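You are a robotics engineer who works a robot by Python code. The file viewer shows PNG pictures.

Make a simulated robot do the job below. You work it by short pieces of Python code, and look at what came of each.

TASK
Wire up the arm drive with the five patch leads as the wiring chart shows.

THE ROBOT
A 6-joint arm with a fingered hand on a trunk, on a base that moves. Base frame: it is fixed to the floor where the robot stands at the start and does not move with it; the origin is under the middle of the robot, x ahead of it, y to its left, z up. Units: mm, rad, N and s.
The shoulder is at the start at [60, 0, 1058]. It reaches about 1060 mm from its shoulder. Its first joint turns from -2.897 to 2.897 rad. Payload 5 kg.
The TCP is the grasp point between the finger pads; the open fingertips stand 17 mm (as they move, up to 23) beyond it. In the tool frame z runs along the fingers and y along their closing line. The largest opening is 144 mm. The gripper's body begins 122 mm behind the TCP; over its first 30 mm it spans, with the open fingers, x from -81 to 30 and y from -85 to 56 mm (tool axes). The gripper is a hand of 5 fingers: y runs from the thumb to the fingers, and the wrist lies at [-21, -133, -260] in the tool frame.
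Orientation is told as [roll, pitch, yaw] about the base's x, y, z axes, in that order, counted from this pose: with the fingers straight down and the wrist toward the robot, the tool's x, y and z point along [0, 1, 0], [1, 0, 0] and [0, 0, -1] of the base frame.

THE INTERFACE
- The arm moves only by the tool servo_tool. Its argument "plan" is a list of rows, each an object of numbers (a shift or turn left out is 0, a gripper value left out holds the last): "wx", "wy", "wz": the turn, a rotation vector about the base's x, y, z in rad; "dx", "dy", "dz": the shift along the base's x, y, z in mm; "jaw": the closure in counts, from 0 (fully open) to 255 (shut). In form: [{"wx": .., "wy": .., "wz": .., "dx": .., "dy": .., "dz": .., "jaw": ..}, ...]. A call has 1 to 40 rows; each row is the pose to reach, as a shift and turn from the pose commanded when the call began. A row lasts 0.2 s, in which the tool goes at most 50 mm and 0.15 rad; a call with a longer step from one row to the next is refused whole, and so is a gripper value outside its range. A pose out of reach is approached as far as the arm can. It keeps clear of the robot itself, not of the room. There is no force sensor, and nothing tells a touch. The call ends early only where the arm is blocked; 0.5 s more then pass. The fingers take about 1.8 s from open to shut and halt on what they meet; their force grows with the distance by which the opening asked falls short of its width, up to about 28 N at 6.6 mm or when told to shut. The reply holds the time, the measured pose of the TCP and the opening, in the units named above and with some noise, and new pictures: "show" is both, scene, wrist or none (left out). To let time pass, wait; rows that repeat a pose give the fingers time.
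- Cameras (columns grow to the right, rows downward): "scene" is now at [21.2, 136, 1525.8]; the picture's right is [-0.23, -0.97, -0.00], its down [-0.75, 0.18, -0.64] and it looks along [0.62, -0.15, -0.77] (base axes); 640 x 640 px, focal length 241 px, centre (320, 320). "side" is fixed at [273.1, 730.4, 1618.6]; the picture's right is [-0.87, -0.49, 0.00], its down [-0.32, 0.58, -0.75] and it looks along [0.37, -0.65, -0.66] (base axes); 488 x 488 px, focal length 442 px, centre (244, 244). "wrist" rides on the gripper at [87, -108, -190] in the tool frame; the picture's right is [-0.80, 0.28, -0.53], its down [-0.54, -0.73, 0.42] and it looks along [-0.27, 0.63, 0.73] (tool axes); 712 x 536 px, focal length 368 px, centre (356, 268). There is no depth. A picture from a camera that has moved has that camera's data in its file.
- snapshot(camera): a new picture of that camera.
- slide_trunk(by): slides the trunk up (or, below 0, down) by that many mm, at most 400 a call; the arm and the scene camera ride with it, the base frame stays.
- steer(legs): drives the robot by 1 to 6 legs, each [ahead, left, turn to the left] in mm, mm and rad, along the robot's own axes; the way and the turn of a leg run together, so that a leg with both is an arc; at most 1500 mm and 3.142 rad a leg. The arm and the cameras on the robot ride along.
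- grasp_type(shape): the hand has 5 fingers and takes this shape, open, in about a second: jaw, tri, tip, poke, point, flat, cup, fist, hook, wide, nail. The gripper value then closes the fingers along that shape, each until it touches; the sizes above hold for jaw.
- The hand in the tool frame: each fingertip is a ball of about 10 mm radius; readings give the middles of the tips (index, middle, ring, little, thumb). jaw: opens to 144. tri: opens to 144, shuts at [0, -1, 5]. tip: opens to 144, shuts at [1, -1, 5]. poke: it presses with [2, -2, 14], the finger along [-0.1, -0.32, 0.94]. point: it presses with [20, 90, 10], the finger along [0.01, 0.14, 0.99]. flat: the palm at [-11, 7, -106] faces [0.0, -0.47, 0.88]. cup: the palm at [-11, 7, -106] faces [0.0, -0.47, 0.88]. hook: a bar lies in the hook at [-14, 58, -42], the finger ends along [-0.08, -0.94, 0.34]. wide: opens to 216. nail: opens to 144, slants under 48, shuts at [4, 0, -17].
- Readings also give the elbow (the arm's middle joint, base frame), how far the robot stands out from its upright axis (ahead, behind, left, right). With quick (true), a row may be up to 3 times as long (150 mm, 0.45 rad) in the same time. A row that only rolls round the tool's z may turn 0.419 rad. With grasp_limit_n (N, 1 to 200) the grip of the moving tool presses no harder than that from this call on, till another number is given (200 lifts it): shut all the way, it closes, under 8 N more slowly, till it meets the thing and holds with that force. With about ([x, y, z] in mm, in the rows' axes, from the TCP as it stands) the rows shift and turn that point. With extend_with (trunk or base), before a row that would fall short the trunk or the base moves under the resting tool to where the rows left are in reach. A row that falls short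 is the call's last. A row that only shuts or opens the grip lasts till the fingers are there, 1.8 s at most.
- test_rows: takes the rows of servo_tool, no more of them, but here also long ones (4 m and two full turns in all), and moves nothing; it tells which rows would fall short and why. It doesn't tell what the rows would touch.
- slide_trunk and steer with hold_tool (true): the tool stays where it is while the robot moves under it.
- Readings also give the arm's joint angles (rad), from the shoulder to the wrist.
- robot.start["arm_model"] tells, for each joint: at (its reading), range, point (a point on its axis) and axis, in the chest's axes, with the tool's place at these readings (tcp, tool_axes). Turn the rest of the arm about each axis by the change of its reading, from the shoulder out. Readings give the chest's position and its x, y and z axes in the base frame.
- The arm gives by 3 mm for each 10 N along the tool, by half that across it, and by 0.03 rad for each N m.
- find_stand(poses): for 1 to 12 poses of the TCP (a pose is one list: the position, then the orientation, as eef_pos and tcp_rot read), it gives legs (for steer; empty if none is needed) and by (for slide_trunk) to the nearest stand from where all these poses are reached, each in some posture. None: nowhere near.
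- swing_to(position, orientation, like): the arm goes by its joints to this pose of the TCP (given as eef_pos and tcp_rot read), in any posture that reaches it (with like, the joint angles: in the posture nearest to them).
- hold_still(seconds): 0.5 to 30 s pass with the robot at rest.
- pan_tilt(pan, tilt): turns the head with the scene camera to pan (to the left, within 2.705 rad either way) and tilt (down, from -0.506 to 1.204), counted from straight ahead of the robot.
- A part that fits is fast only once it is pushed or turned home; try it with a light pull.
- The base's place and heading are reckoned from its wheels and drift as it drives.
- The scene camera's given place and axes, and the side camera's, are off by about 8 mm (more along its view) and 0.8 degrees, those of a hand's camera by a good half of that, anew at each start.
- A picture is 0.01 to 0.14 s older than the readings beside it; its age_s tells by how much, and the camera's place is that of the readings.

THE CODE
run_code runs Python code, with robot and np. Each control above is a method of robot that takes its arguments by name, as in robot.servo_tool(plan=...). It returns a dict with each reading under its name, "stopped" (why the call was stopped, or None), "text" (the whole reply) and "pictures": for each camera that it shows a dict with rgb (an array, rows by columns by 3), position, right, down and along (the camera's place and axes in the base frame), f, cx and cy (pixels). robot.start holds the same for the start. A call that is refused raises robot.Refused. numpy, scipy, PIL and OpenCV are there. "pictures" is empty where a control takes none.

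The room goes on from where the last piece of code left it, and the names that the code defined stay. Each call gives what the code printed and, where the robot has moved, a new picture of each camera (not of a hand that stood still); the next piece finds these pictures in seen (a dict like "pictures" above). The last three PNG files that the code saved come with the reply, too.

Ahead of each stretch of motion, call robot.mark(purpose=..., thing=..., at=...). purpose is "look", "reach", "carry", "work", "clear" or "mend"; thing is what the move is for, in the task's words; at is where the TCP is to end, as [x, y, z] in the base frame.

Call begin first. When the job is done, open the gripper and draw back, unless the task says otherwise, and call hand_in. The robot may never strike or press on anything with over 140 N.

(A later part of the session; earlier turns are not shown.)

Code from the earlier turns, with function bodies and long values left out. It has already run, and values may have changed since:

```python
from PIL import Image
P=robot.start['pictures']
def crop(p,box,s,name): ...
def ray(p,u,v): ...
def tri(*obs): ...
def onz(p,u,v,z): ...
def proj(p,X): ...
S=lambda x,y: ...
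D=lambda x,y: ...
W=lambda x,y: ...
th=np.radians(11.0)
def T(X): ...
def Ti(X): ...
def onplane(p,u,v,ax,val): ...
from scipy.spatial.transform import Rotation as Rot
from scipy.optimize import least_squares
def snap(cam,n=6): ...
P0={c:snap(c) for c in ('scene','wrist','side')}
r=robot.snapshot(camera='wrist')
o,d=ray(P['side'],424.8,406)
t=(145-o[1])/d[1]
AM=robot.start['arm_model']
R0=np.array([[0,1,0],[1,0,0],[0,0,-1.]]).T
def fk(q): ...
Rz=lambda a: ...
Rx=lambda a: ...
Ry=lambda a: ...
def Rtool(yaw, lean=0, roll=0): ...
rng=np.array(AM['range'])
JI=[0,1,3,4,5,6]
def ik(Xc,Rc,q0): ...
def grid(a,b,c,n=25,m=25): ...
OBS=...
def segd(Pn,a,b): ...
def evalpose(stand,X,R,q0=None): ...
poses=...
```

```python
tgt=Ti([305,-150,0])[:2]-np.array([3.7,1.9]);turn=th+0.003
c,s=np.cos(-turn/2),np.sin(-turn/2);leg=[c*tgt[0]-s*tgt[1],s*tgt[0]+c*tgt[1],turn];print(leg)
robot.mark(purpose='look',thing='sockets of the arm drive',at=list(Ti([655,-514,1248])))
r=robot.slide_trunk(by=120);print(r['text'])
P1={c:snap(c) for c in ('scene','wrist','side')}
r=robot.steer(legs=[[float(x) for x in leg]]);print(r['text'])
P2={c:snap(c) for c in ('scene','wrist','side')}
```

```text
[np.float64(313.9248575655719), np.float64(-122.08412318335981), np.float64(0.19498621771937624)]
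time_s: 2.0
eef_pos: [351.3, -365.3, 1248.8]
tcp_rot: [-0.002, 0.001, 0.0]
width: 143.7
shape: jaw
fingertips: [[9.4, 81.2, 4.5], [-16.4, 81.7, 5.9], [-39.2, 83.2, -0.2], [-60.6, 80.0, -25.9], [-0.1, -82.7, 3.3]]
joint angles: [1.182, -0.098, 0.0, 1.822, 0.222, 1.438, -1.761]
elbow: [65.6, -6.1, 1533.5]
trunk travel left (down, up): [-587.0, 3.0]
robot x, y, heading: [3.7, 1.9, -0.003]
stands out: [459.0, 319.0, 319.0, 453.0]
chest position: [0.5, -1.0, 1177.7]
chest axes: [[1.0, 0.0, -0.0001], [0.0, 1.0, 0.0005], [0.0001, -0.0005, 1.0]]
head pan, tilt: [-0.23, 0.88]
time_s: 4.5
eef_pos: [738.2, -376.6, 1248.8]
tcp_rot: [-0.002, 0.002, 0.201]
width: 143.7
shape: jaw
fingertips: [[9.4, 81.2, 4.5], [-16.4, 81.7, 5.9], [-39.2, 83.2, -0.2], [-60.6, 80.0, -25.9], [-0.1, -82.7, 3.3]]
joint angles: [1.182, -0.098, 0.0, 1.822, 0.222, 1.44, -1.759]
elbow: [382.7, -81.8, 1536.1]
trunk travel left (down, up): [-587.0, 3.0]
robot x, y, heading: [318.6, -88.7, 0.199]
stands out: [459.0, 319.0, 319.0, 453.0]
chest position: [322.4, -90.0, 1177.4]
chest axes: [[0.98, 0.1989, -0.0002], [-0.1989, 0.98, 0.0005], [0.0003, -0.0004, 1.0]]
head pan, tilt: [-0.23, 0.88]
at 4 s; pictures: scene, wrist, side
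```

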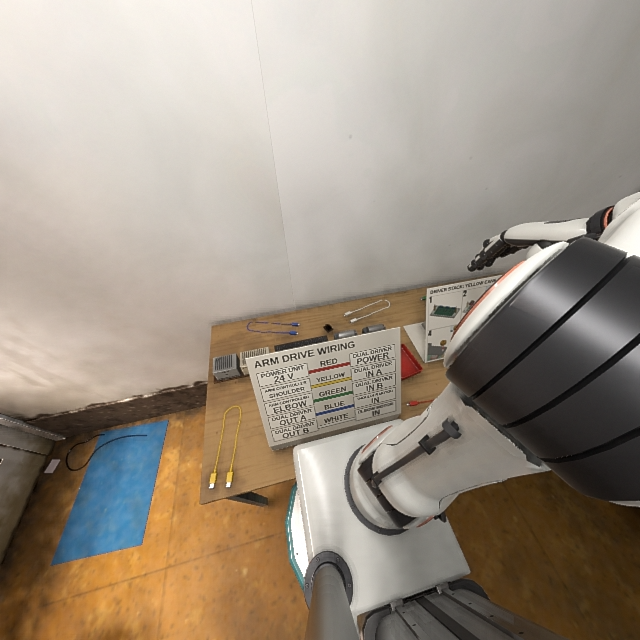

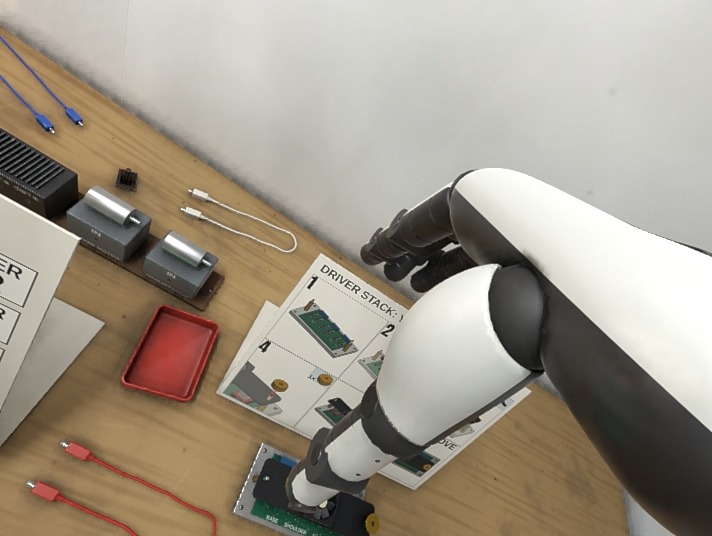

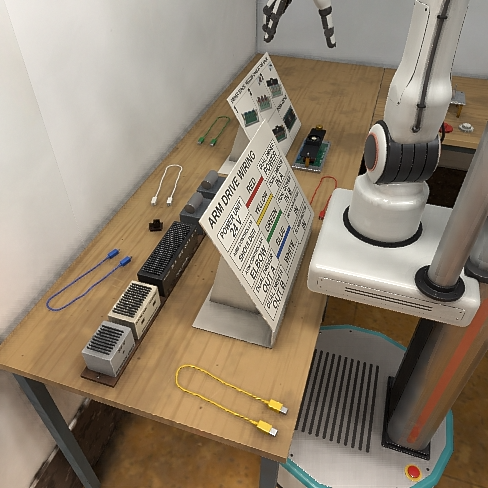

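```python
crop(P2['wrist'],(0,90,320,350),4,'a.png')
crop(P2['wrist'],(0,280,320,536),4,'b.png')
crop(P2['scene'],(195,275,475,515),4.5,'c.png')
w=P2['wrist']
for k,(u,v,z) in {'foot':(104,324,792),'trayFL':(122,382,808),'trayFR':(190,402,808),'trayBR':(219,325,808),'trayBL':(161,305,808),'foot2':(266,301,790),'c2BL':(217,392,795),'white1':(198,195,795),'white2':(192,213,795),'blue1':(74,117,795),'blue2':(45,123,795),'red1':(77,452,795),'red2':(45,491,795)}.items(): print(k,T(onz(w,u,v,z)))
print('c1TR',T(tri((w,80,238),(P2['scene'],400,327),(P2['side'],265.7,120))[0]))
print('c2TL',T(tri((w,320,253),(P2['scene'],426,288),(P2['side'],227,99.7))[0]))
```

```text
foot [ 722.21 -312.04  792.  ]
trayFL [ 659.84 -384.23  808.  ]
trayFR [ 675.84 -480.53  808.  ]
trayBR [ 803.11 -454.94  808.  ]
trayBL [ 784.12 -360.6   808.  ]
foot2 [ 899.41 -506.6   790.  ]
c2BL [ 709.38 -510.41  795.  ]
white1 [1018.76 -284.47  795.  ]
white2 [ 975.01 -298.82  795.  ]
blue1 [1010.92  -41.81  795.  ]
blue2 [966.48 -26.14 795.  ]
red1 [ 566.9 -391.2  795. ]
red2 [ 519.9  -388.34  795.  ]
c1TR [ 673.46 -316.27 1125.04]
c2TL [ 840.05 -500.6  1077.92]
at 4 s; pictures: a.png, b.png, c.png
```

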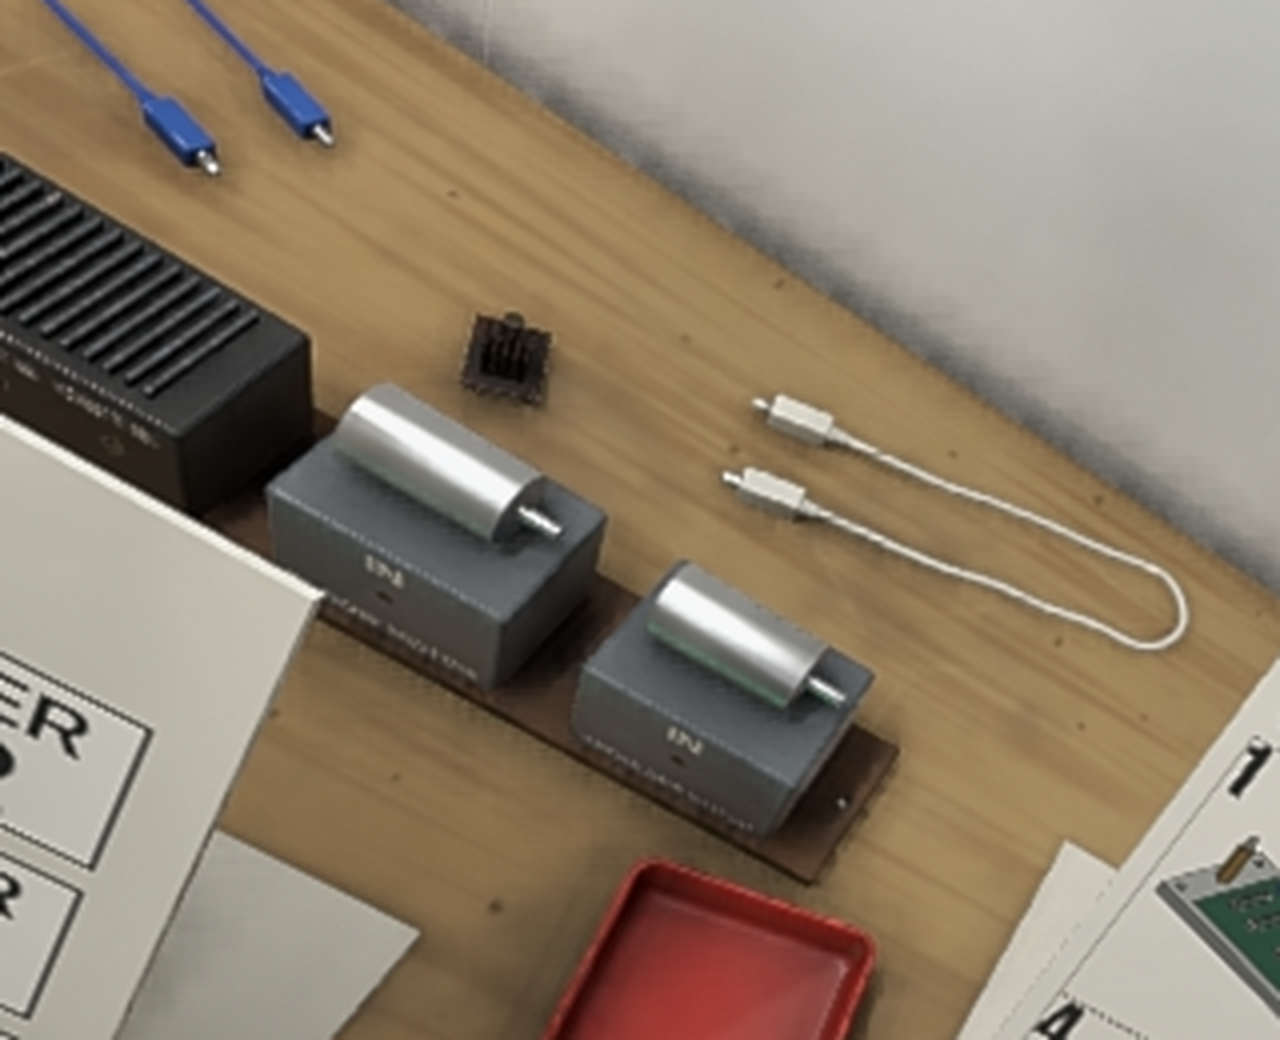

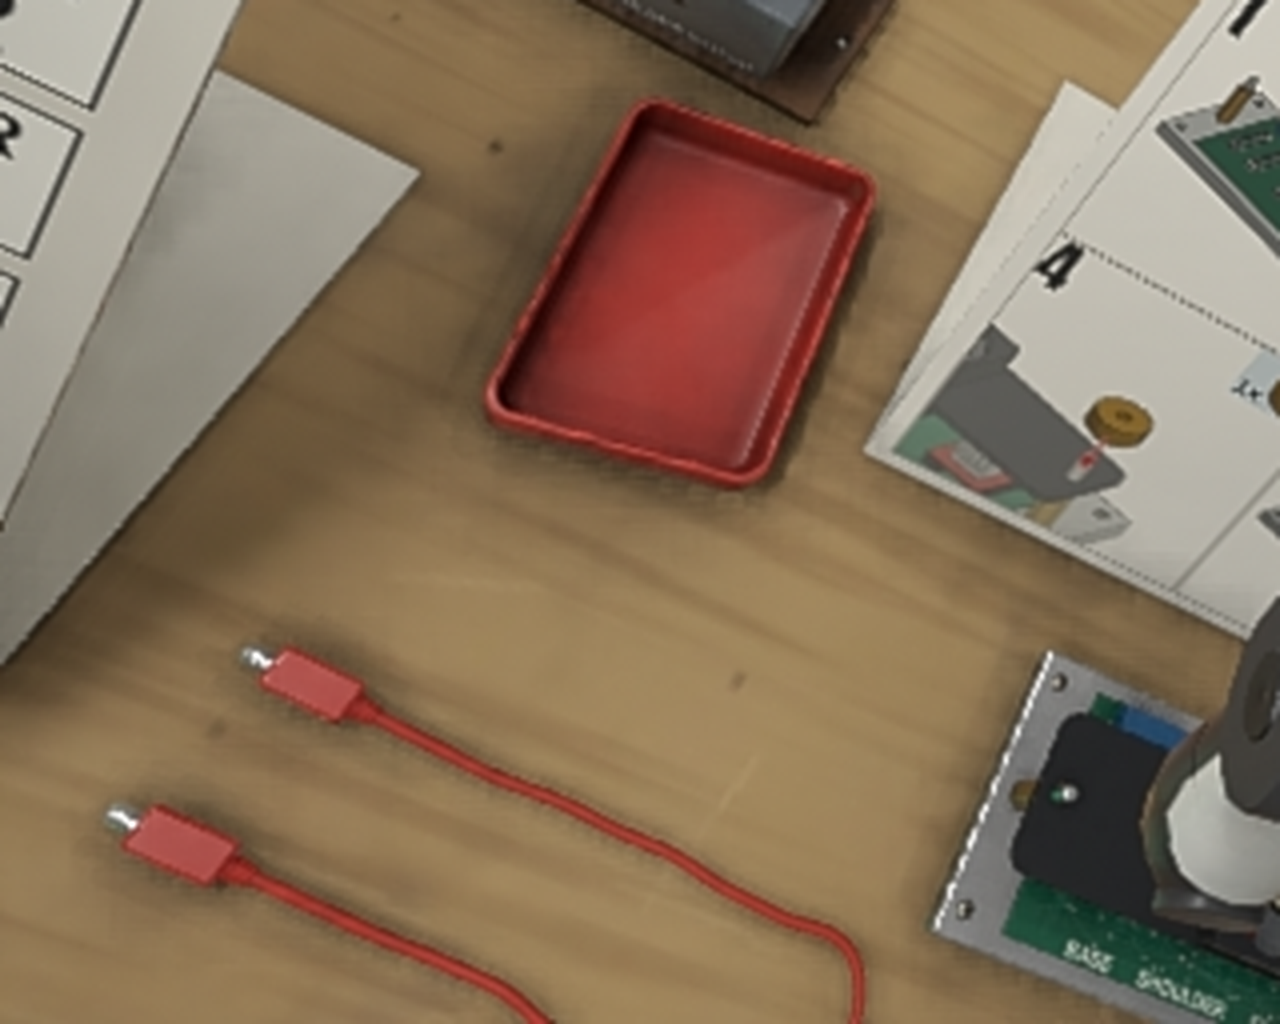

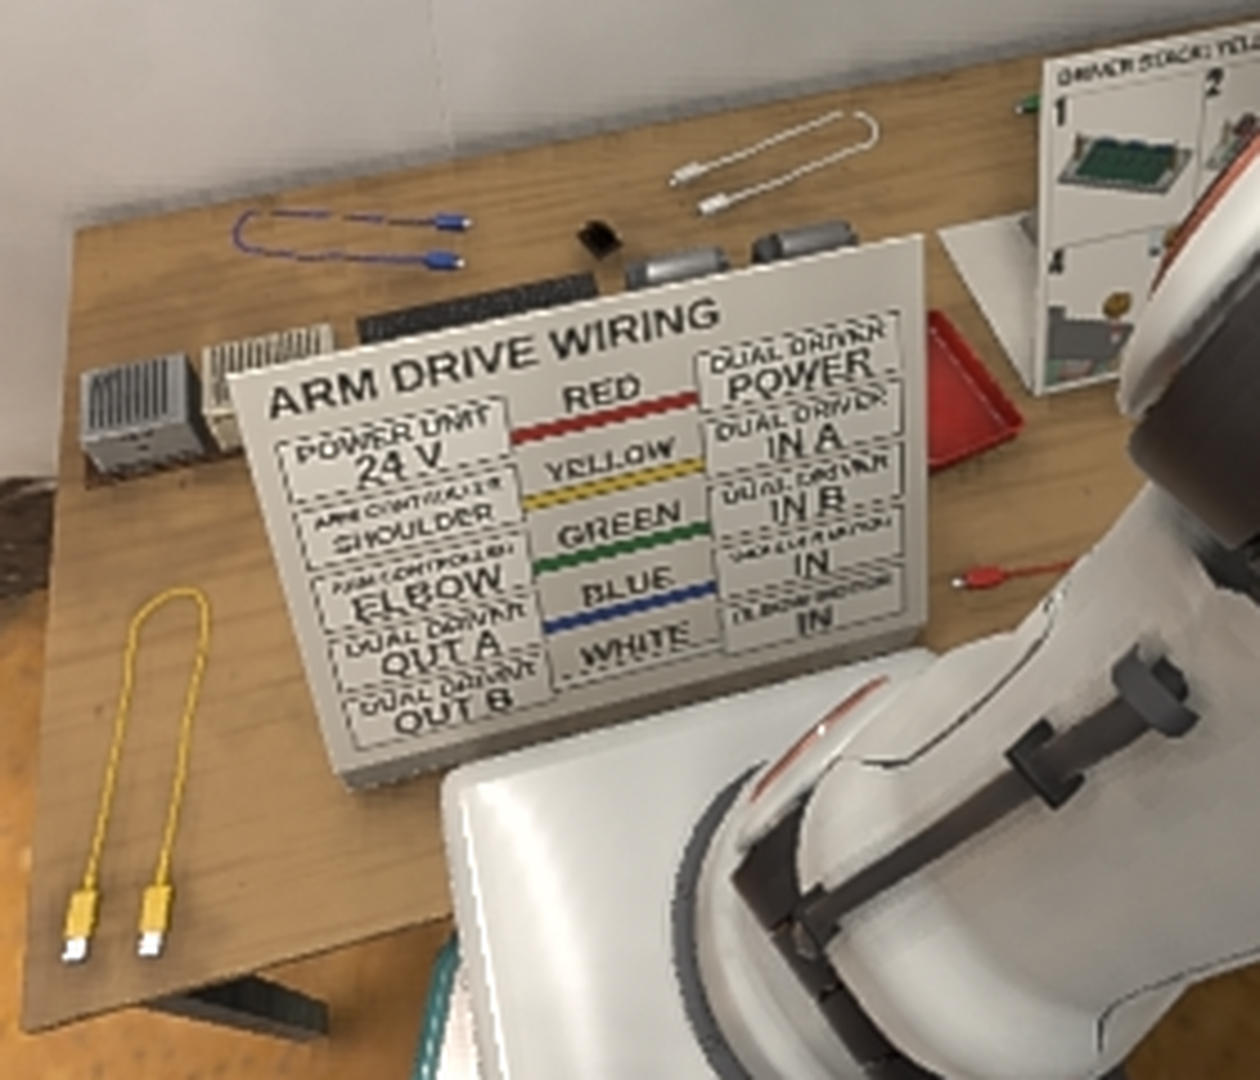

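```python
r=robot.grasp_type(shape='nail');print(r['text'])
P3={c:snap(c) for c in ('scene','wrist','side')}
crop(P3['side'],(230,0,390,110),6,'a.png')
crop(P3['scene'],(450,170,640,300),6,'b.png')
```

```text
time_s: 5.4
eef_pos: [738.0, -376.7, 1249.1]
tcp_rot: [-0.002, 0.002, 0.199]
width: 139.9
shape: nail
fingertips: [[1.0, 76.3, 6.0], [-13.4, -4.8, -60.1], [-37.0, -10.4, -76.2], [-52.3, -12.9, -78.3], [-0.1, -82.7, 3.3]]
joint angles: [1.182, -0.099, 0.0, 1.822, 0.222, 1.438, -1.759]
elbow: [382.7, -81.8, 1536.1]
trunk travel left (down, up): [-587.0, 3.0]
robot x, y, heading: [318.6, -88.7, 0.199]
stands out: [441.0, 319.0, 319.0, 453.0]
chest position: [322.3, -89.9, 1177.4]
chest axes: [[0.9801, 0.1987, 0.0], [-0.1987, 0.9801, 0.0004], [0.0001, -0.0004, 1.0]]
head pan, tilt: [-0.23, 0.88]
at 5 s; pictures: scene, wrist, side, a.png, b.png
```

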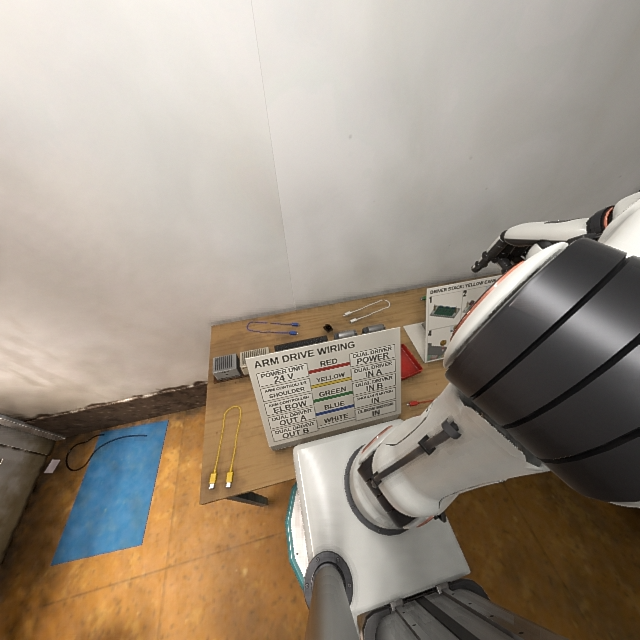

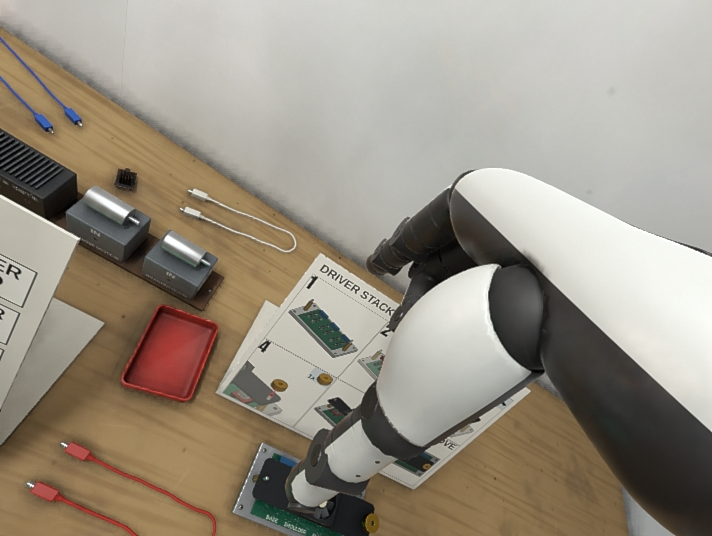

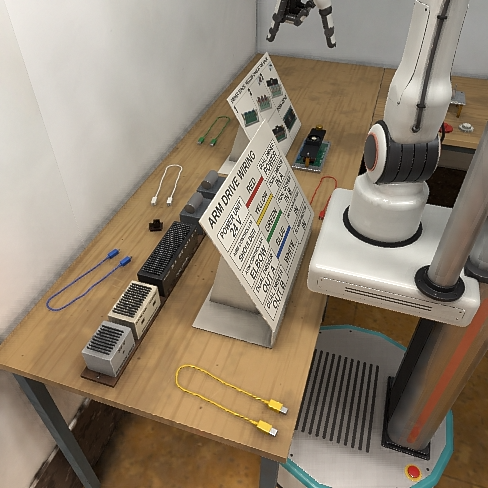

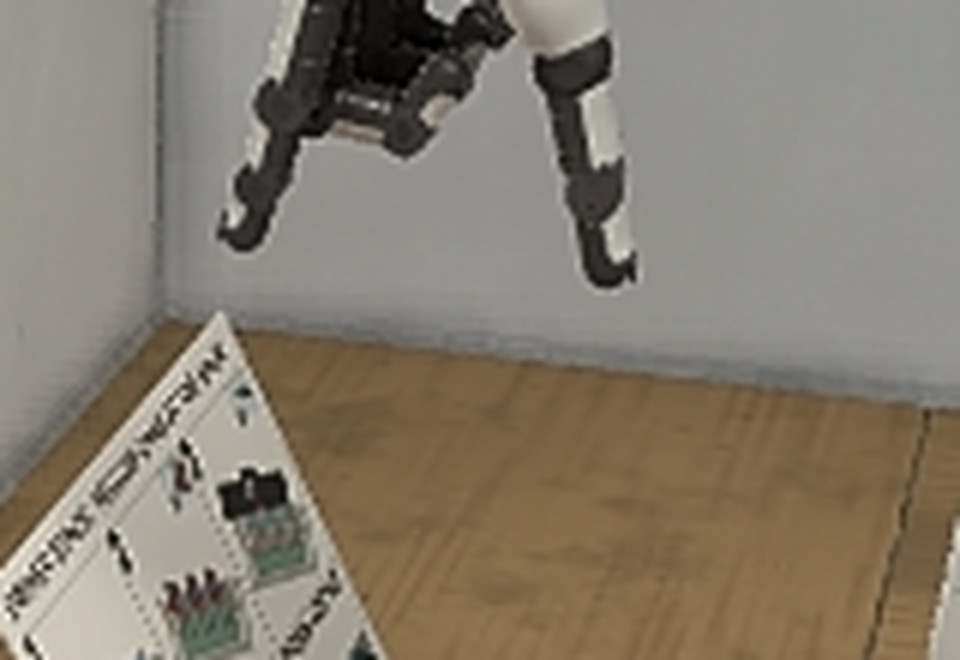

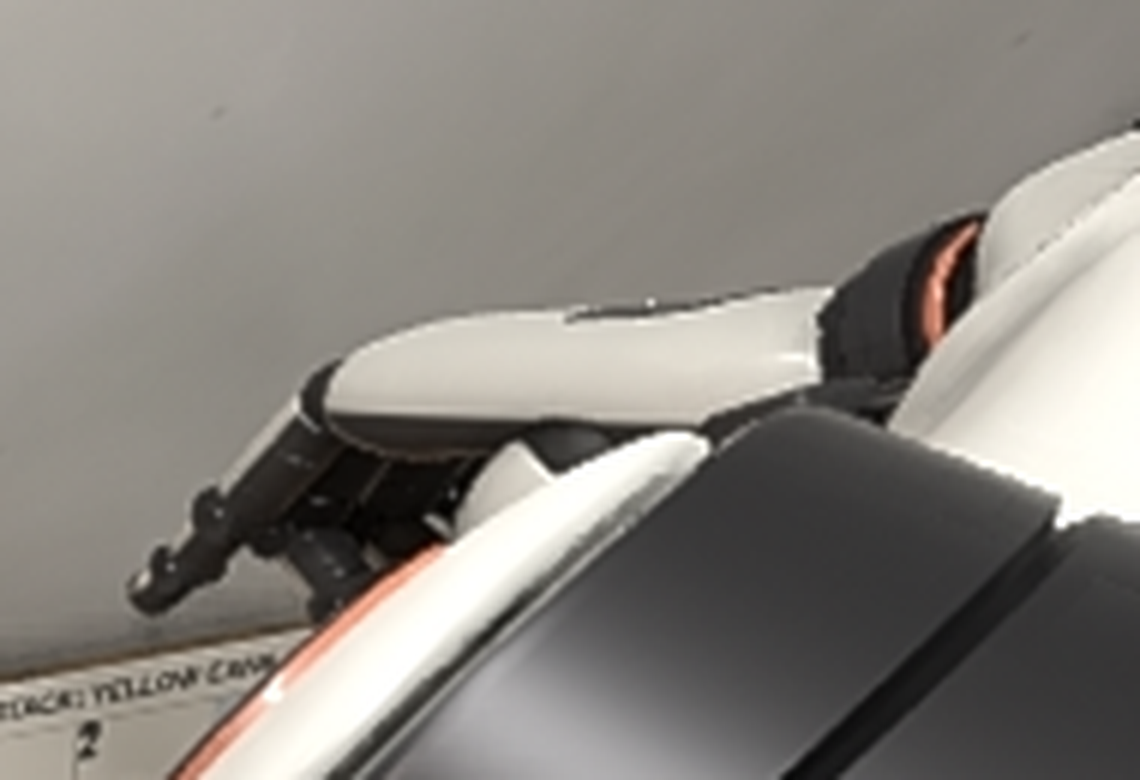

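```python
Tm=Rz(-np.degrees(th))   # base -> table axes
def pose_of(r):
    R=Rot.from_euler('xyz',r['tcp_rot']).as_matrix()@R0
    return Tm@np.array(r['eef_pos']),Tm@R
def chest_of(r): return Tm@np.array(r['chest position']),Tm@np.array(r['chest axes']).T
X,R=pose_of(r);w=P3['wrist']
CR=R.T@Tm@np.array([w['right'],w['down'],w['along']]).T;CP=R.T@(Tm@w['position']-X);print(CR,CP)
CP=np.array([87.,-108,-190])
OBS={'chart1':grid((678,98,1122),(678,-320,1122),(528,98,848),50,35),
     'rib1':grid((715,5,790),(715,-232,790),(655,5,1035),30,30),
     'chart2':grid((842,-500,1078),(840,-900,1078),(712,-500,795),50,35),
     'wall':grid((1105,400,790),(1105,-1100,790),(1105,400,1500),100,50)}
def campic(X,R):
    M=Tm.T@R@CR
    return dict(position=Tm.T@(X+R@CP),right=M[:,0],down=M[:,1],along=M[:,2],f=368.3,cx=356,cy=268)
socks={'psu':222,'c1':140,'c2':85,'d1':5,'d2':-37,'d3':-80,'d4':-120,'d5':-160,'m1':-240,'m2':-352}
def clear(q,X,R,ch):
    c,Rb=ch;p=fk(q)[0]@Rb.T+c;cam=X+R@CP
    cl={k:(round(segd(o,p[4],p[5])),round(segd(o,p[5],X+R@[-21,-30,-125])),round(np.linalg.norm(o-cam,axis=1).min())) for k,o in OBS.items()}
    return {k:v for k,v in cl.items() if min(v)<125}
ch=chest_of(r);print(ch)
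for yaw,lean,roll in [(90,-30,0),(90,-35,-15),(75,-30,-10),(90,-40,-25),(60,-20,0)]:
  R=Rtool(yaw,lean,roll)
  for cv in (-330,-140,50):
    X=np.array([722,cv,1020])-R@CP
    q,e=ik(ch[1].T@(X-ch[0]),ch[1].T@R,[0,.6,0,2,.6,1,-2.5])
    p=campic(X,R)
    print((yaw,lean,roll,cv),X.round(),q,round(e),clear(q,X,R,ch))
    print('    ',{k:tuple(int(a) for a in proj(p,Ti([820,v,822]))) for k,v in socks.items() if -60<v-cv<260})
```

```text
[[-0.8  -0.54 -0.27]
 [ 0.28 -0.72  0.63]
 [-0.53  0.42  0.73]] [  88.2  -107.79 -190.76]
(array([ 299.22, -149.75, 1177.4 ]), array([[ 1.  , -0.01,  0.  ],
       [ 0.01,  1.  , -0.  ],
       [ 0.  ,  0.  ,  1.  ]]))
(90, -30, 0, -330) [ 892. -222.  899.] [ 0.37  0.52  0.    1.95  0.7   0.95 -3.  ] 41 {'chart1': (144, 151, 88), 'rib1': (234, 184, 116)}
     {'d3': (288, 156), 'd4': (268, 183), 'd5': (243, 216), 'm1': (178, 303), 'm2': (10, 529)}
(90, -30, 0, -140) [892. -32. 899.] [ 0.    0.45  0.    2.1   1.11  0.71 -3.  ] 27 {'chart1': (132, 138, 88), 'rib1': (200, 182, 62)}
     {'c2': (276, 173), 'd1': (226, 239), 'd2': (191, 286), 'd3': (145, 348), 'd4': (89, 422), 'd5': (14, 523)}
(90, -30, 0, 50) [892. 158. 899.] [-0.39  0.52  0.    2.02  1.54  0.48 -3.  ] 14 {'chart1': (116, 123, 88), 'rib1': (185, 182, 76)}
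     {'psu': (245, 214), 'c1': (178, 303), 'c2': (112, 392), 'd1': (-46, 605)}
(90, -35, -15, -330) [ 882. -177.  942.] [ 0.35  0.47  0.    1.93  0.65  1.16 -3.  ] 73 {'chart1': (167, 155, 88), 'rib1': (256, 178, 116)}
     {'d3': (211, 226), 'd4': (188, 252), 'd5': (158, 286), 'm1': (66, 388), 'm2': (-272, 767)}
(90, -35, -15, -140) [882.  13. 942.] [-0.01  0.41  0.    2.06  1.02  0.93 -3.  ] 54 {'chart1': (154, 149, 88), 'rib1': (227, 178, 62)}
     {'c2': (197, 242), 'd1': (135, 312), 'd2': (85, 367), 'd3': (13, 448), 'd4': (-89, 562), 'd5': (-261, 754)}
(90, -35, -15, 50) [882. 203. 942.] [-0.37  0.49  0.    1.98  1.4   0.71 -3.  ] 38 {'chart1': (139, 141, 88), 'rib1': (212, 202, 76)}
     {'psu': (159, 284), 'c1': (66, 388), 'c2': (-45, 513), 'd1': (-443, 957)}
(75, -30, -10, -330) [ 912. -237.  918.] [ 0.45  0.54  0.    1.92  0.84  1.02 -3.  ] 41 {'chart1': (141, 150, 88), 'rib1': (245, 202, 116)}
     {'d3': (211, 131), 'd4': (194, 163), 'd5': (174, 202), 'm1': (121, 306), 'm2': (-14, 571)}
(75, -30, -10, -140) [912. -47. 918.] [ 0.07  0.44  0.    2.1   1.25  0.76 -3.  ] 33 {'chart1': (133, 139, 88), 'rib1': (202, 190, 62)}
     {'c2': (201, 150), 'd1': (160, 230), 'd2': (132, 286), 'd3': (94, 358), 'd4': (49, 446), 'd5': (-10, 564)}
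(75, -30, -10, 50) [912. 143. 918.] [-0.33  0.5   0.    2.03  1.69  0.52 -3.  ] 26 {'chart1': (125, 131, 88), 'rib1': (193, 189, 76)}
     {'psu': (176, 200), 'c1': (121, 306), 'c2': (68, 410), 'd1': (-59, 660)}
(90, -40, -25, -330) [ 870. -152.  979.] [ 0.33  0.39  0.    1.95  0.64  1.27 -3.  ] 99 {'chart1': (182, 145, 88), 'rib1': (270, 170, 116)}
     {'d3': (149, 269), 'd4': (119, 296), 'd5': (79, 333), 'm1': (-55, 456), 'm2': (-854, 1188)}
(90, -40, -25, -140) [870.  38. 979.] [-0.02  0.34  0.    2.07  0.98  1.04 -3.  ] 77 {'chart1': (170, 142, 88), 'rib1': (247, 170, 62)}
     {'c2': (131, 285), 'd1': (47, 362), 'd2': (-25, 429), 'd3': (-145, 539), 'd4': (-348, 724), 'd5': (-814, 1152)}
(90, -40, -25, 50) [870. 228. 979.] [-0.38  0.45  0.    1.96  1.32  0.83 -3.  ] 58 {'chart1': (156, 141, 88), 'rib1': (233, 210, 76)}
     {'psu': (82, 330), 'c1': (-55, 456), 'c2': (-255, 640), 'd1': (-1625, 1894)}
(60, -20, 0, -330) [ 903. -310.  871.] [ 0.53  0.59  0.    1.98  1.09  0.79 -3.  ] 0 {'chart1': (103, 121, 88), 'rib1': (217, 209, 116)}
     {'d3': (216, 22), 'd4': (212, 66), 'd5': (207, 115), 'm1': (196, 228), 'm2': (176, 434)}
(60, -20, 0, -140) [ 903. -120.  871.] [ 0.13  0.49  0.    2.16  1.56  0.54 -3.  ] 5 {'chart1': (96, 106, 88), 'rib1': (158, 158, 62)}
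     {'c2': (213, 49), 'd1': (204, 148), 'd2': (198, 208), 'd3': (191, 277), 'd4': (184, 348), 'd5': (176, 429)}
(60, -20, 0, 50) [903.  70. 871.] [-0.3   0.52  0.    2.09  2.06  0.3  -3.  ] 8 {'chart1': (100, 110, 88), 'rib1': (163, 162, 76)}
     {'psu': (207, 112), 'c1': (196, 228), 'c2': (187, 320), 'd1': (171, 485)}
at 5 s; pictures: none, as the robot has not moved
```

```python
from scipy.spatial.transform import Slerp
from scipy.interpolate import PchipInterpolator
last=r
def upd(res):
    global last
    last=res
    X,R=pose_of(res);e=Rot.from_matrix(R@R0.T).as_euler('xyz',degrees=True)
    print('t',res['time_s'],'stop',res['stopped'],'X',X.round(1),'rpy',e.round(1),'w',res['width'],'tips',res['fingertips'][0],res['fingertips'][4],'q',res['joint angles'],'chestz',res['chest position'][2])
    return res
def mkpath(wps,step=35,astep=0.11,start=None,ease=True):
    # wps: list of (X,R); smooth path from the present pose, table axes
    X0,Rs=start if start is not None else pose_of(last)
    Xs=np.array([X0]+[np.array(w[0],float) for w in wps]);Rr=[Rs]+[w[1] for w in wps]
    d=[max(np.linalg.norm(Xs[i+1]-Xs[i])/step,Rot.from_matrix(Rr[i+1]@Rr[i].T).magnitude()/astep,1e-3) for i in range(len(wps))]
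    s=np.r_[0,np.cumsum(d)]
    f=PchipInterpolator(s,Xs) if len(s)>2 else (lambda t:Xs[0]+np.outer(t/s[-1],Xs[1]-Xs[0]))
    sl=Slerp(s,Rot.from_matrix(np.array(Rr)))
    n=max(1,int(np.ceil(s[-1]*(1.15 if ease else 1))))
    while True:
        t=np.linspace(0,1,n+1)
        if ease and n>3: t=t-0.55*np.sin(2*np.pi*t)/(2*np.pi)*0.6
        t=np.clip(t*s[-1],0,s[-1]);Xp=f(t);Rp=sl(t)
        if np.linalg.norm(np.diff(Xp,axis=0),axis=1).max()<48 and (Rp[1:]*Rp[:-1].inv()).magnitude().max()<0.145: break
        n+=1
    return (X0,Rs),[(Xp[i],Rp[i].as_matrix()) for i in range(1,n+1)]
def rows_of(path,jaw=None):
    (X0,Rs),ps=path;rows=[]
    for i,(X,R) in enumerate(ps):
        d=Tm.T@(X-X0);w=Tm.T@Rot.from_matrix(R@Rs.T).as_rotvec()
        row=dict(dx=d[0],dy=d[1],dz=d[2],wx=w[0],wy=w[1],wz=w[2])
        if jaw is not None: row['jaw']=jaw[i] if hasattr(jaw,'__len__') else jaw
        rows.append({k:float(v) for k,v in row.items()})
    return rows
def sim(path,every=1,q=None,ch=None):
    q=np.array(last['joint angles']) if q is None else q;ch=chest_of(last) if ch is None else ch
    for i,(X,R) in enumerate(path[1]):
        q,e=ik(ch[1].T@(X-ch[0]),ch[1].T@R,q)
        if i%every==0 or i==len(path[1])-1: print(i,X.round(),q[JI],round(e),clear(q,X,R,ch))
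    return q
def go(path,jaw=None,**kw):
    rows=rows_of(path,jaw)
    while rows:
        part=rows[:40];res=upd(robot.servo_tool(plan=part,**kw))
        if res['stopped'] or len(rows)<=40: return res
        path=(path[1][39],path[1][40:]);jaw=jaw[40:] if hasattr(jaw,'__len__') else jaw;rows=rows_of(path,jaw)
w=P2['wrist']
for a,b in [((153/4,90+108/4),(200/4,90+150/4)),((272/4,90+82/4),(317/4,90+122/4))]:
    A=T(onz(w,*a,800));B=T(onz(w,*b,800));print(A,B,np.linalg.norm(A-B),np.degrees(np.arctan2(*(B-A)[1::-1])))
path=mkpath([((850,-260,1220),Rtool(5)),((960,-60,1060),Rtool(12))])
sim(path,2);print(robot.test_rows(plan=rows_of(path))['text'])
```

```text
[966.04 -15.59 800.  ] [961.01 -39.44 800.  ] 24.37514562189513 -101.90038958696107
[1011.97  -30.31  800.  ] [1007.23  -54.33  800.  ] 24.486446685376652 -101.15974489888369
0 [ 667. -494. 1249.] [ 1.13 -0.12  1.85  0.23  1.41 -1.71] 0 {}
2 [ 699. -458. 1248.] [ 1.02 -0.16  1.89  0.23  1.33 -1.6 ] 0 {}
4 [ 735. -415. 1245.] [ 0.88 -0.2   1.93  0.23  1.24 -1.46] 0 {}
6 [ 776. -364. 1238.] [ 0.71 -0.21  1.96  0.22  1.13 -1.28] 0 {}
8 [ 819. -306. 1229.] [ 0.53 -0.2   1.97  0.18  1.01 -1.07] 0 {}
10 [ 859. -246. 1216.] [ 0.35 -0.16  1.96  0.14  0.9  -0.87] 0 {}
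12 [ 893. -190. 1188.] [ 0.2  -0.08  1.96  0.11  0.78 -0.71] 0 {}
14 [ 920. -143. 1149.] [ 0.09  0.    1.96  0.11  0.65 -0.59] 0 {}
16 [ 939. -105. 1110.] [ 0.01  0.09  1.96  0.11  0.54 -0.51] 0 {}
18 [ 954.  -74. 1076.] [-0.05  0.17  1.95  0.12  0.44 -0.44] 0 {}
19 [ 960.  -60. 1060.] [-0.08  0.21  1.94  0.12  0.4  -0.41] 0 {}
every row is in reach
fingertips at the last pose, as now bent (base frame): [[1024.0, 156.0, 1054.0], [955.0, 111.0, 1120.0], [960.0, 87.0, 1136.0], [963.0, 72.0, 1139.0], [878.0, 93.0, 1057.0]]
at 5 s; pictures: scene, wrist, side
```

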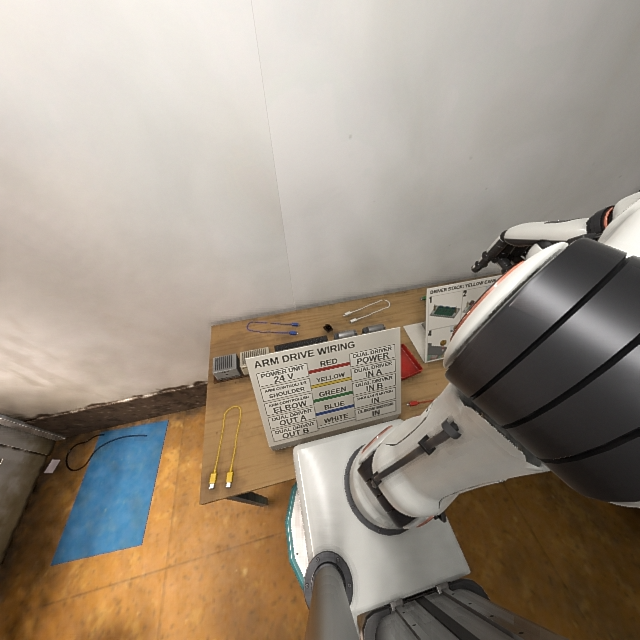

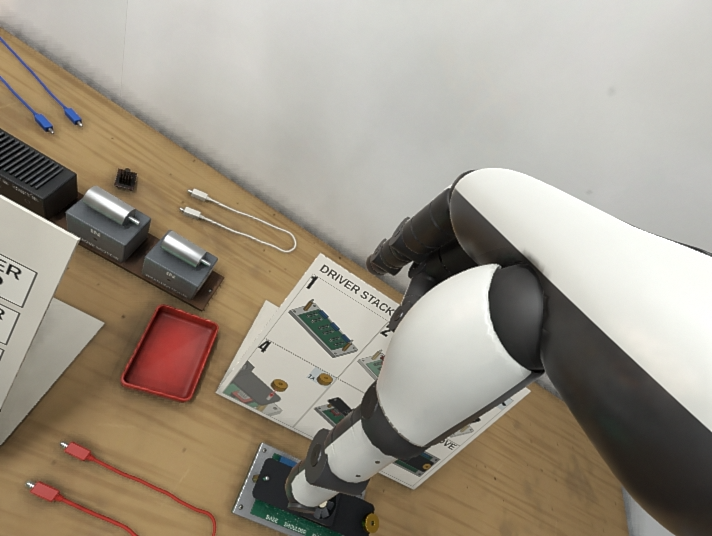

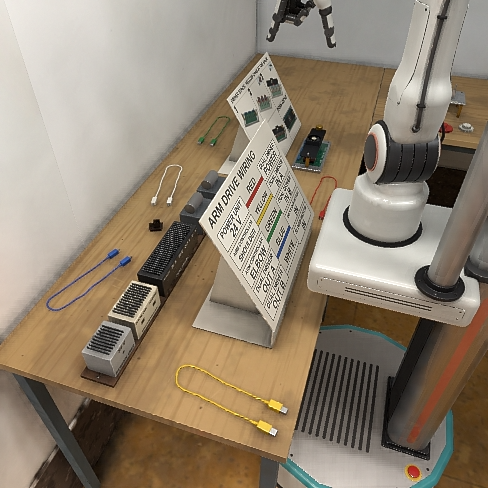

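```python
VIEWS={}
def shot(name,cams=('wrist','side'),n=6):
    VIEWS[name]={c:snap(c,n) for c in cams};VIEWS[name]['r']=last;return VIEWS[name]
VIEWS['P0']=dict(P0,r=robot.start);VIEWS['P1']=dict(P1);VIEWS['P2']=dict(P2);VIEWS['P3']=dict(P3,r=r)
robot.mark(purpose='reach',thing='blue lead, first plug',at=list(Ti([963,-28,795])))
path=mkpath([((790,-330,1235),Rtool(-3)),((890,-160,1130),Rtool(-8))],step=40)
n=len(path[1]);go(path,jaw=list(np.linspace(15,195,n)))
shot('b1',('wrist','side','scene'))
crop(VIEWS['b1']['side'],(130,0,400,260),4,'a.png')
crop(VIEWS['b1']['wrist'],(0,0,480,536),2.2,'b.png')
```

```text
t 9.2 stop None X [ 892.9 -157.7 1131.5] rpy [-0.2 -0.2 -7.8] w 33.6 tips [2.6, 27.1, -14.4] [3.3, -27.4, -18.6] q [0.038, -0.08, 0.0, 2.1, -0.283, 0.559, 0.066] chestz 1177.7
at 9 s; pictures: scene, wrist, side, a.png, b.png
```

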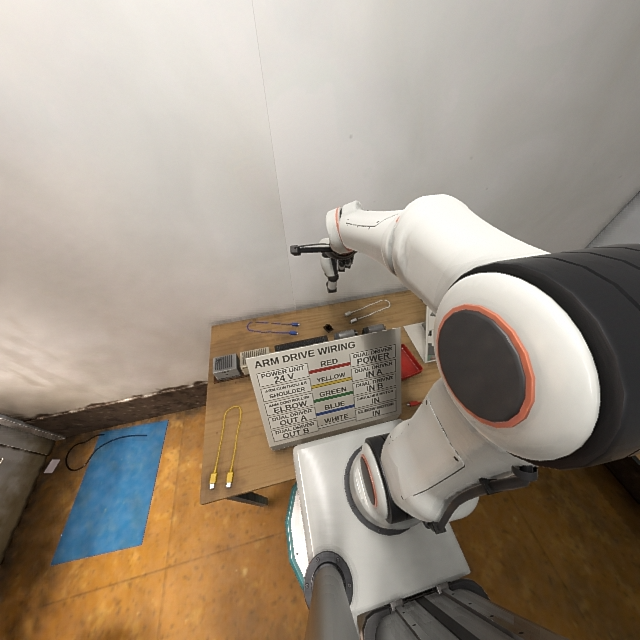

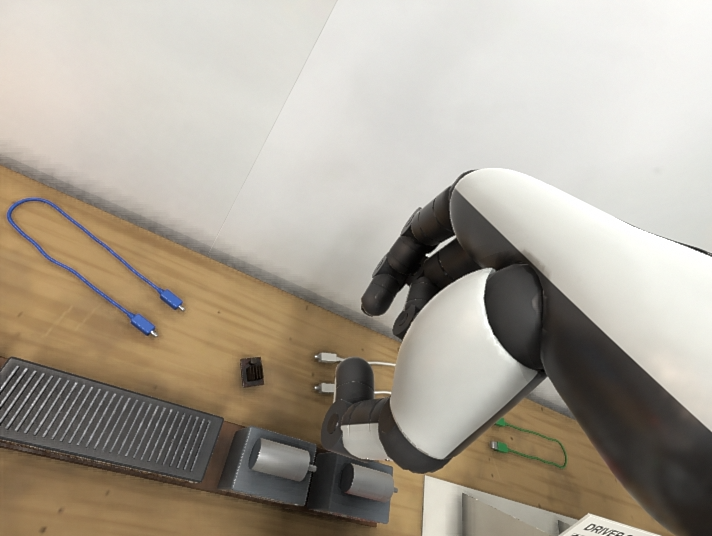

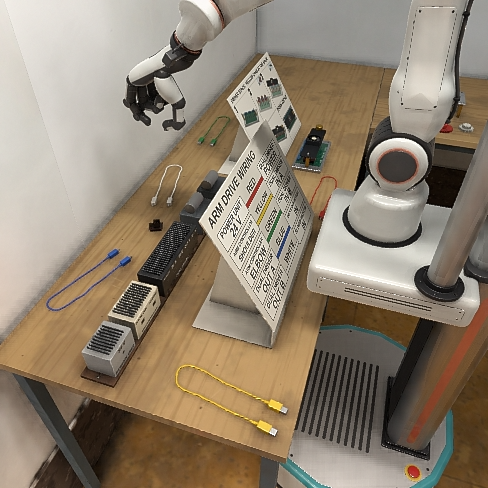

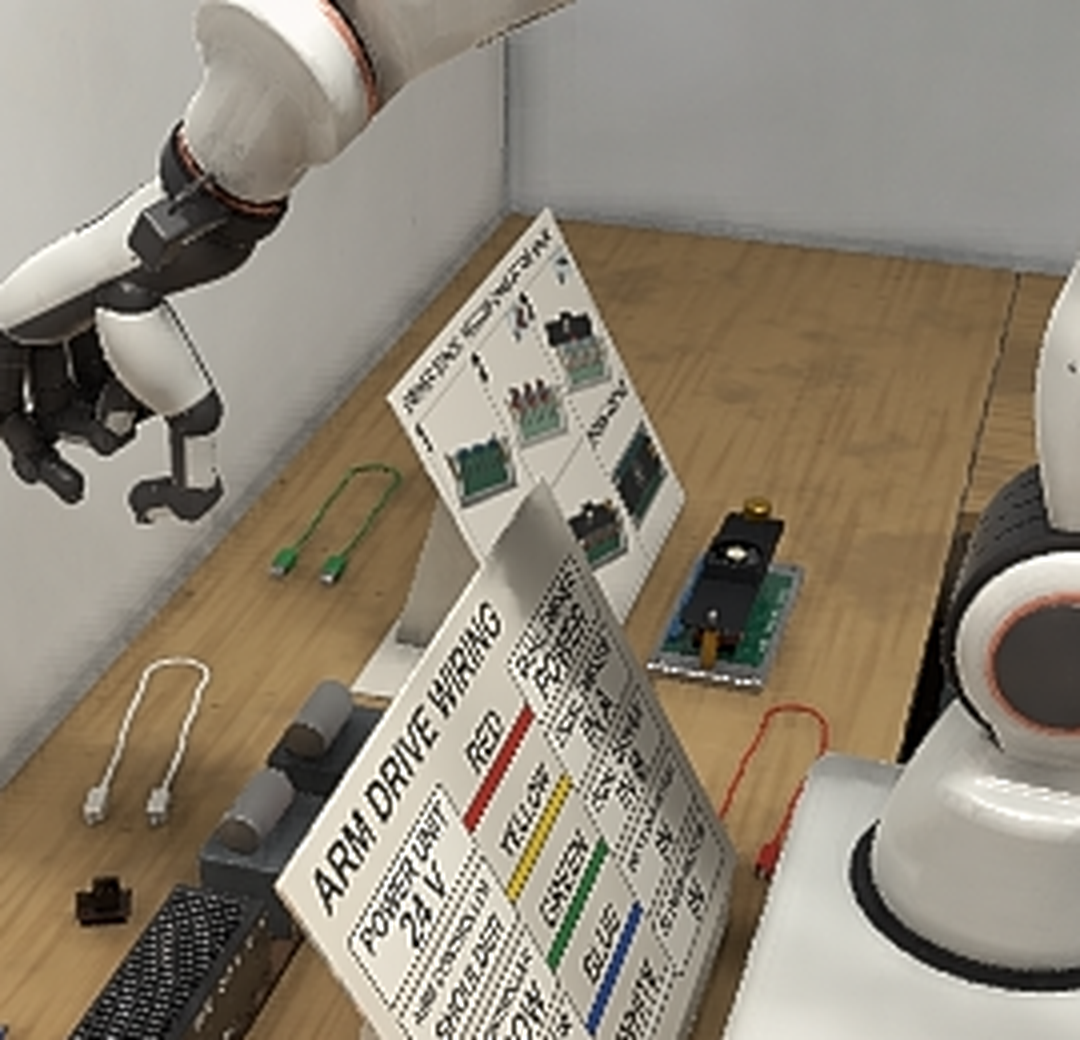

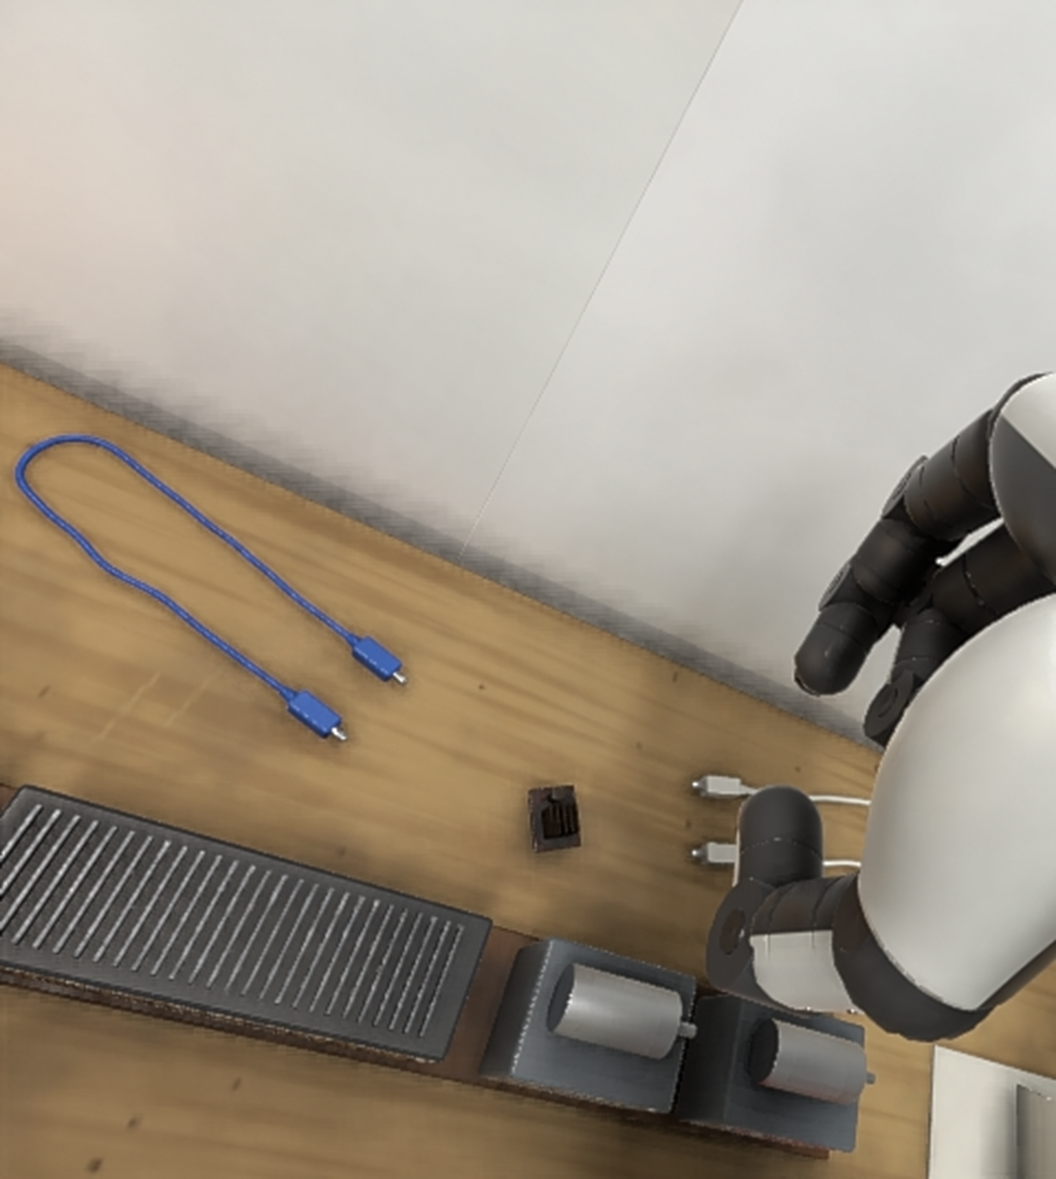

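```python
from PIL import ImageDraw
def zoom(p,c,h,s,marks=(),gamma=1.0,lines=()):
    hx,hy=(h,h) if np.isscalar(h) else h
    x0,y0=int(c[0]-hx),int(c[1]-hy)
    a=p['rgb'] if gamma==1 else (255*(p['rgb']/255.)**gamma).astype(np.uint8)
    im=Image.fromarray(a).crop((x0,y0,x0+2*hx,y0+2*hy)).resize((int(2*hx*s),int(2*hy*s)),Image.BICUBIC)
    d=ImageDraw.Draw(im);st=10 if s>=4 else (20 if s>=2 else 50)
    for x in range(-(-x0//st)*st,x0+2*hx,st): d.line([((x-x0)*s,0),((x-x0)*s,6)],fill=(0,255,255));d.text(((x-x0)*s+2,6),str(x),fill=(0,255,255))
    for y in range(-(-y0//st)*st,y0+2*hy,st): d.line([(0,(y-y0)*s),(6,(y-y0)*s)],fill=(0,255,255));d.text((8,(y-y0)*s-5),str(y),fill=(0,255,255))
    for m in marks:
        x,y=(m[0]-x0)*s,(m[1]-y0)*s;d.line([(x-5,y),(x+5,y)],fill=(255,0,255));d.line([(x,y-5),(x,y+5)],fill=(255,0,255))
    for l in lines:
        d.line([((m[0]-x0)*s,(m[1]-y0)*s) for m in l],fill=(255,0,255))
    return im
def sheet(ims,name,cols=2):
    w=max(i.width for i in ims);h=max(i.height for i in ims);rows=-(-len(ims)//cols)
    S_=Image.new('RGB',(w*cols,h*rows))
    for k,i in enumerate(ims): S_.paste(i,((k%cols)*w,(k//cols)*h))
    S_.save(name)
b1=VIEWS['b1']['wrist'];p3=VIEWS['P3']['wrist']
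sheet([zoom(b1,(158,312),35,9),zoom(p3,(58,120),35,9),zoom(p3,(60,470),40,8),zoom(b1,(325,372),35,9)],'a.png')
zoom(b1,(220,420),(220,116),3.2,gamma=.7).save('b.png')
zoom(p3,(130,240),(130,120),5,gamma=.7).save('c.png')
```

```text
at 9 s; pictures: a.png, b.png, c.png
```

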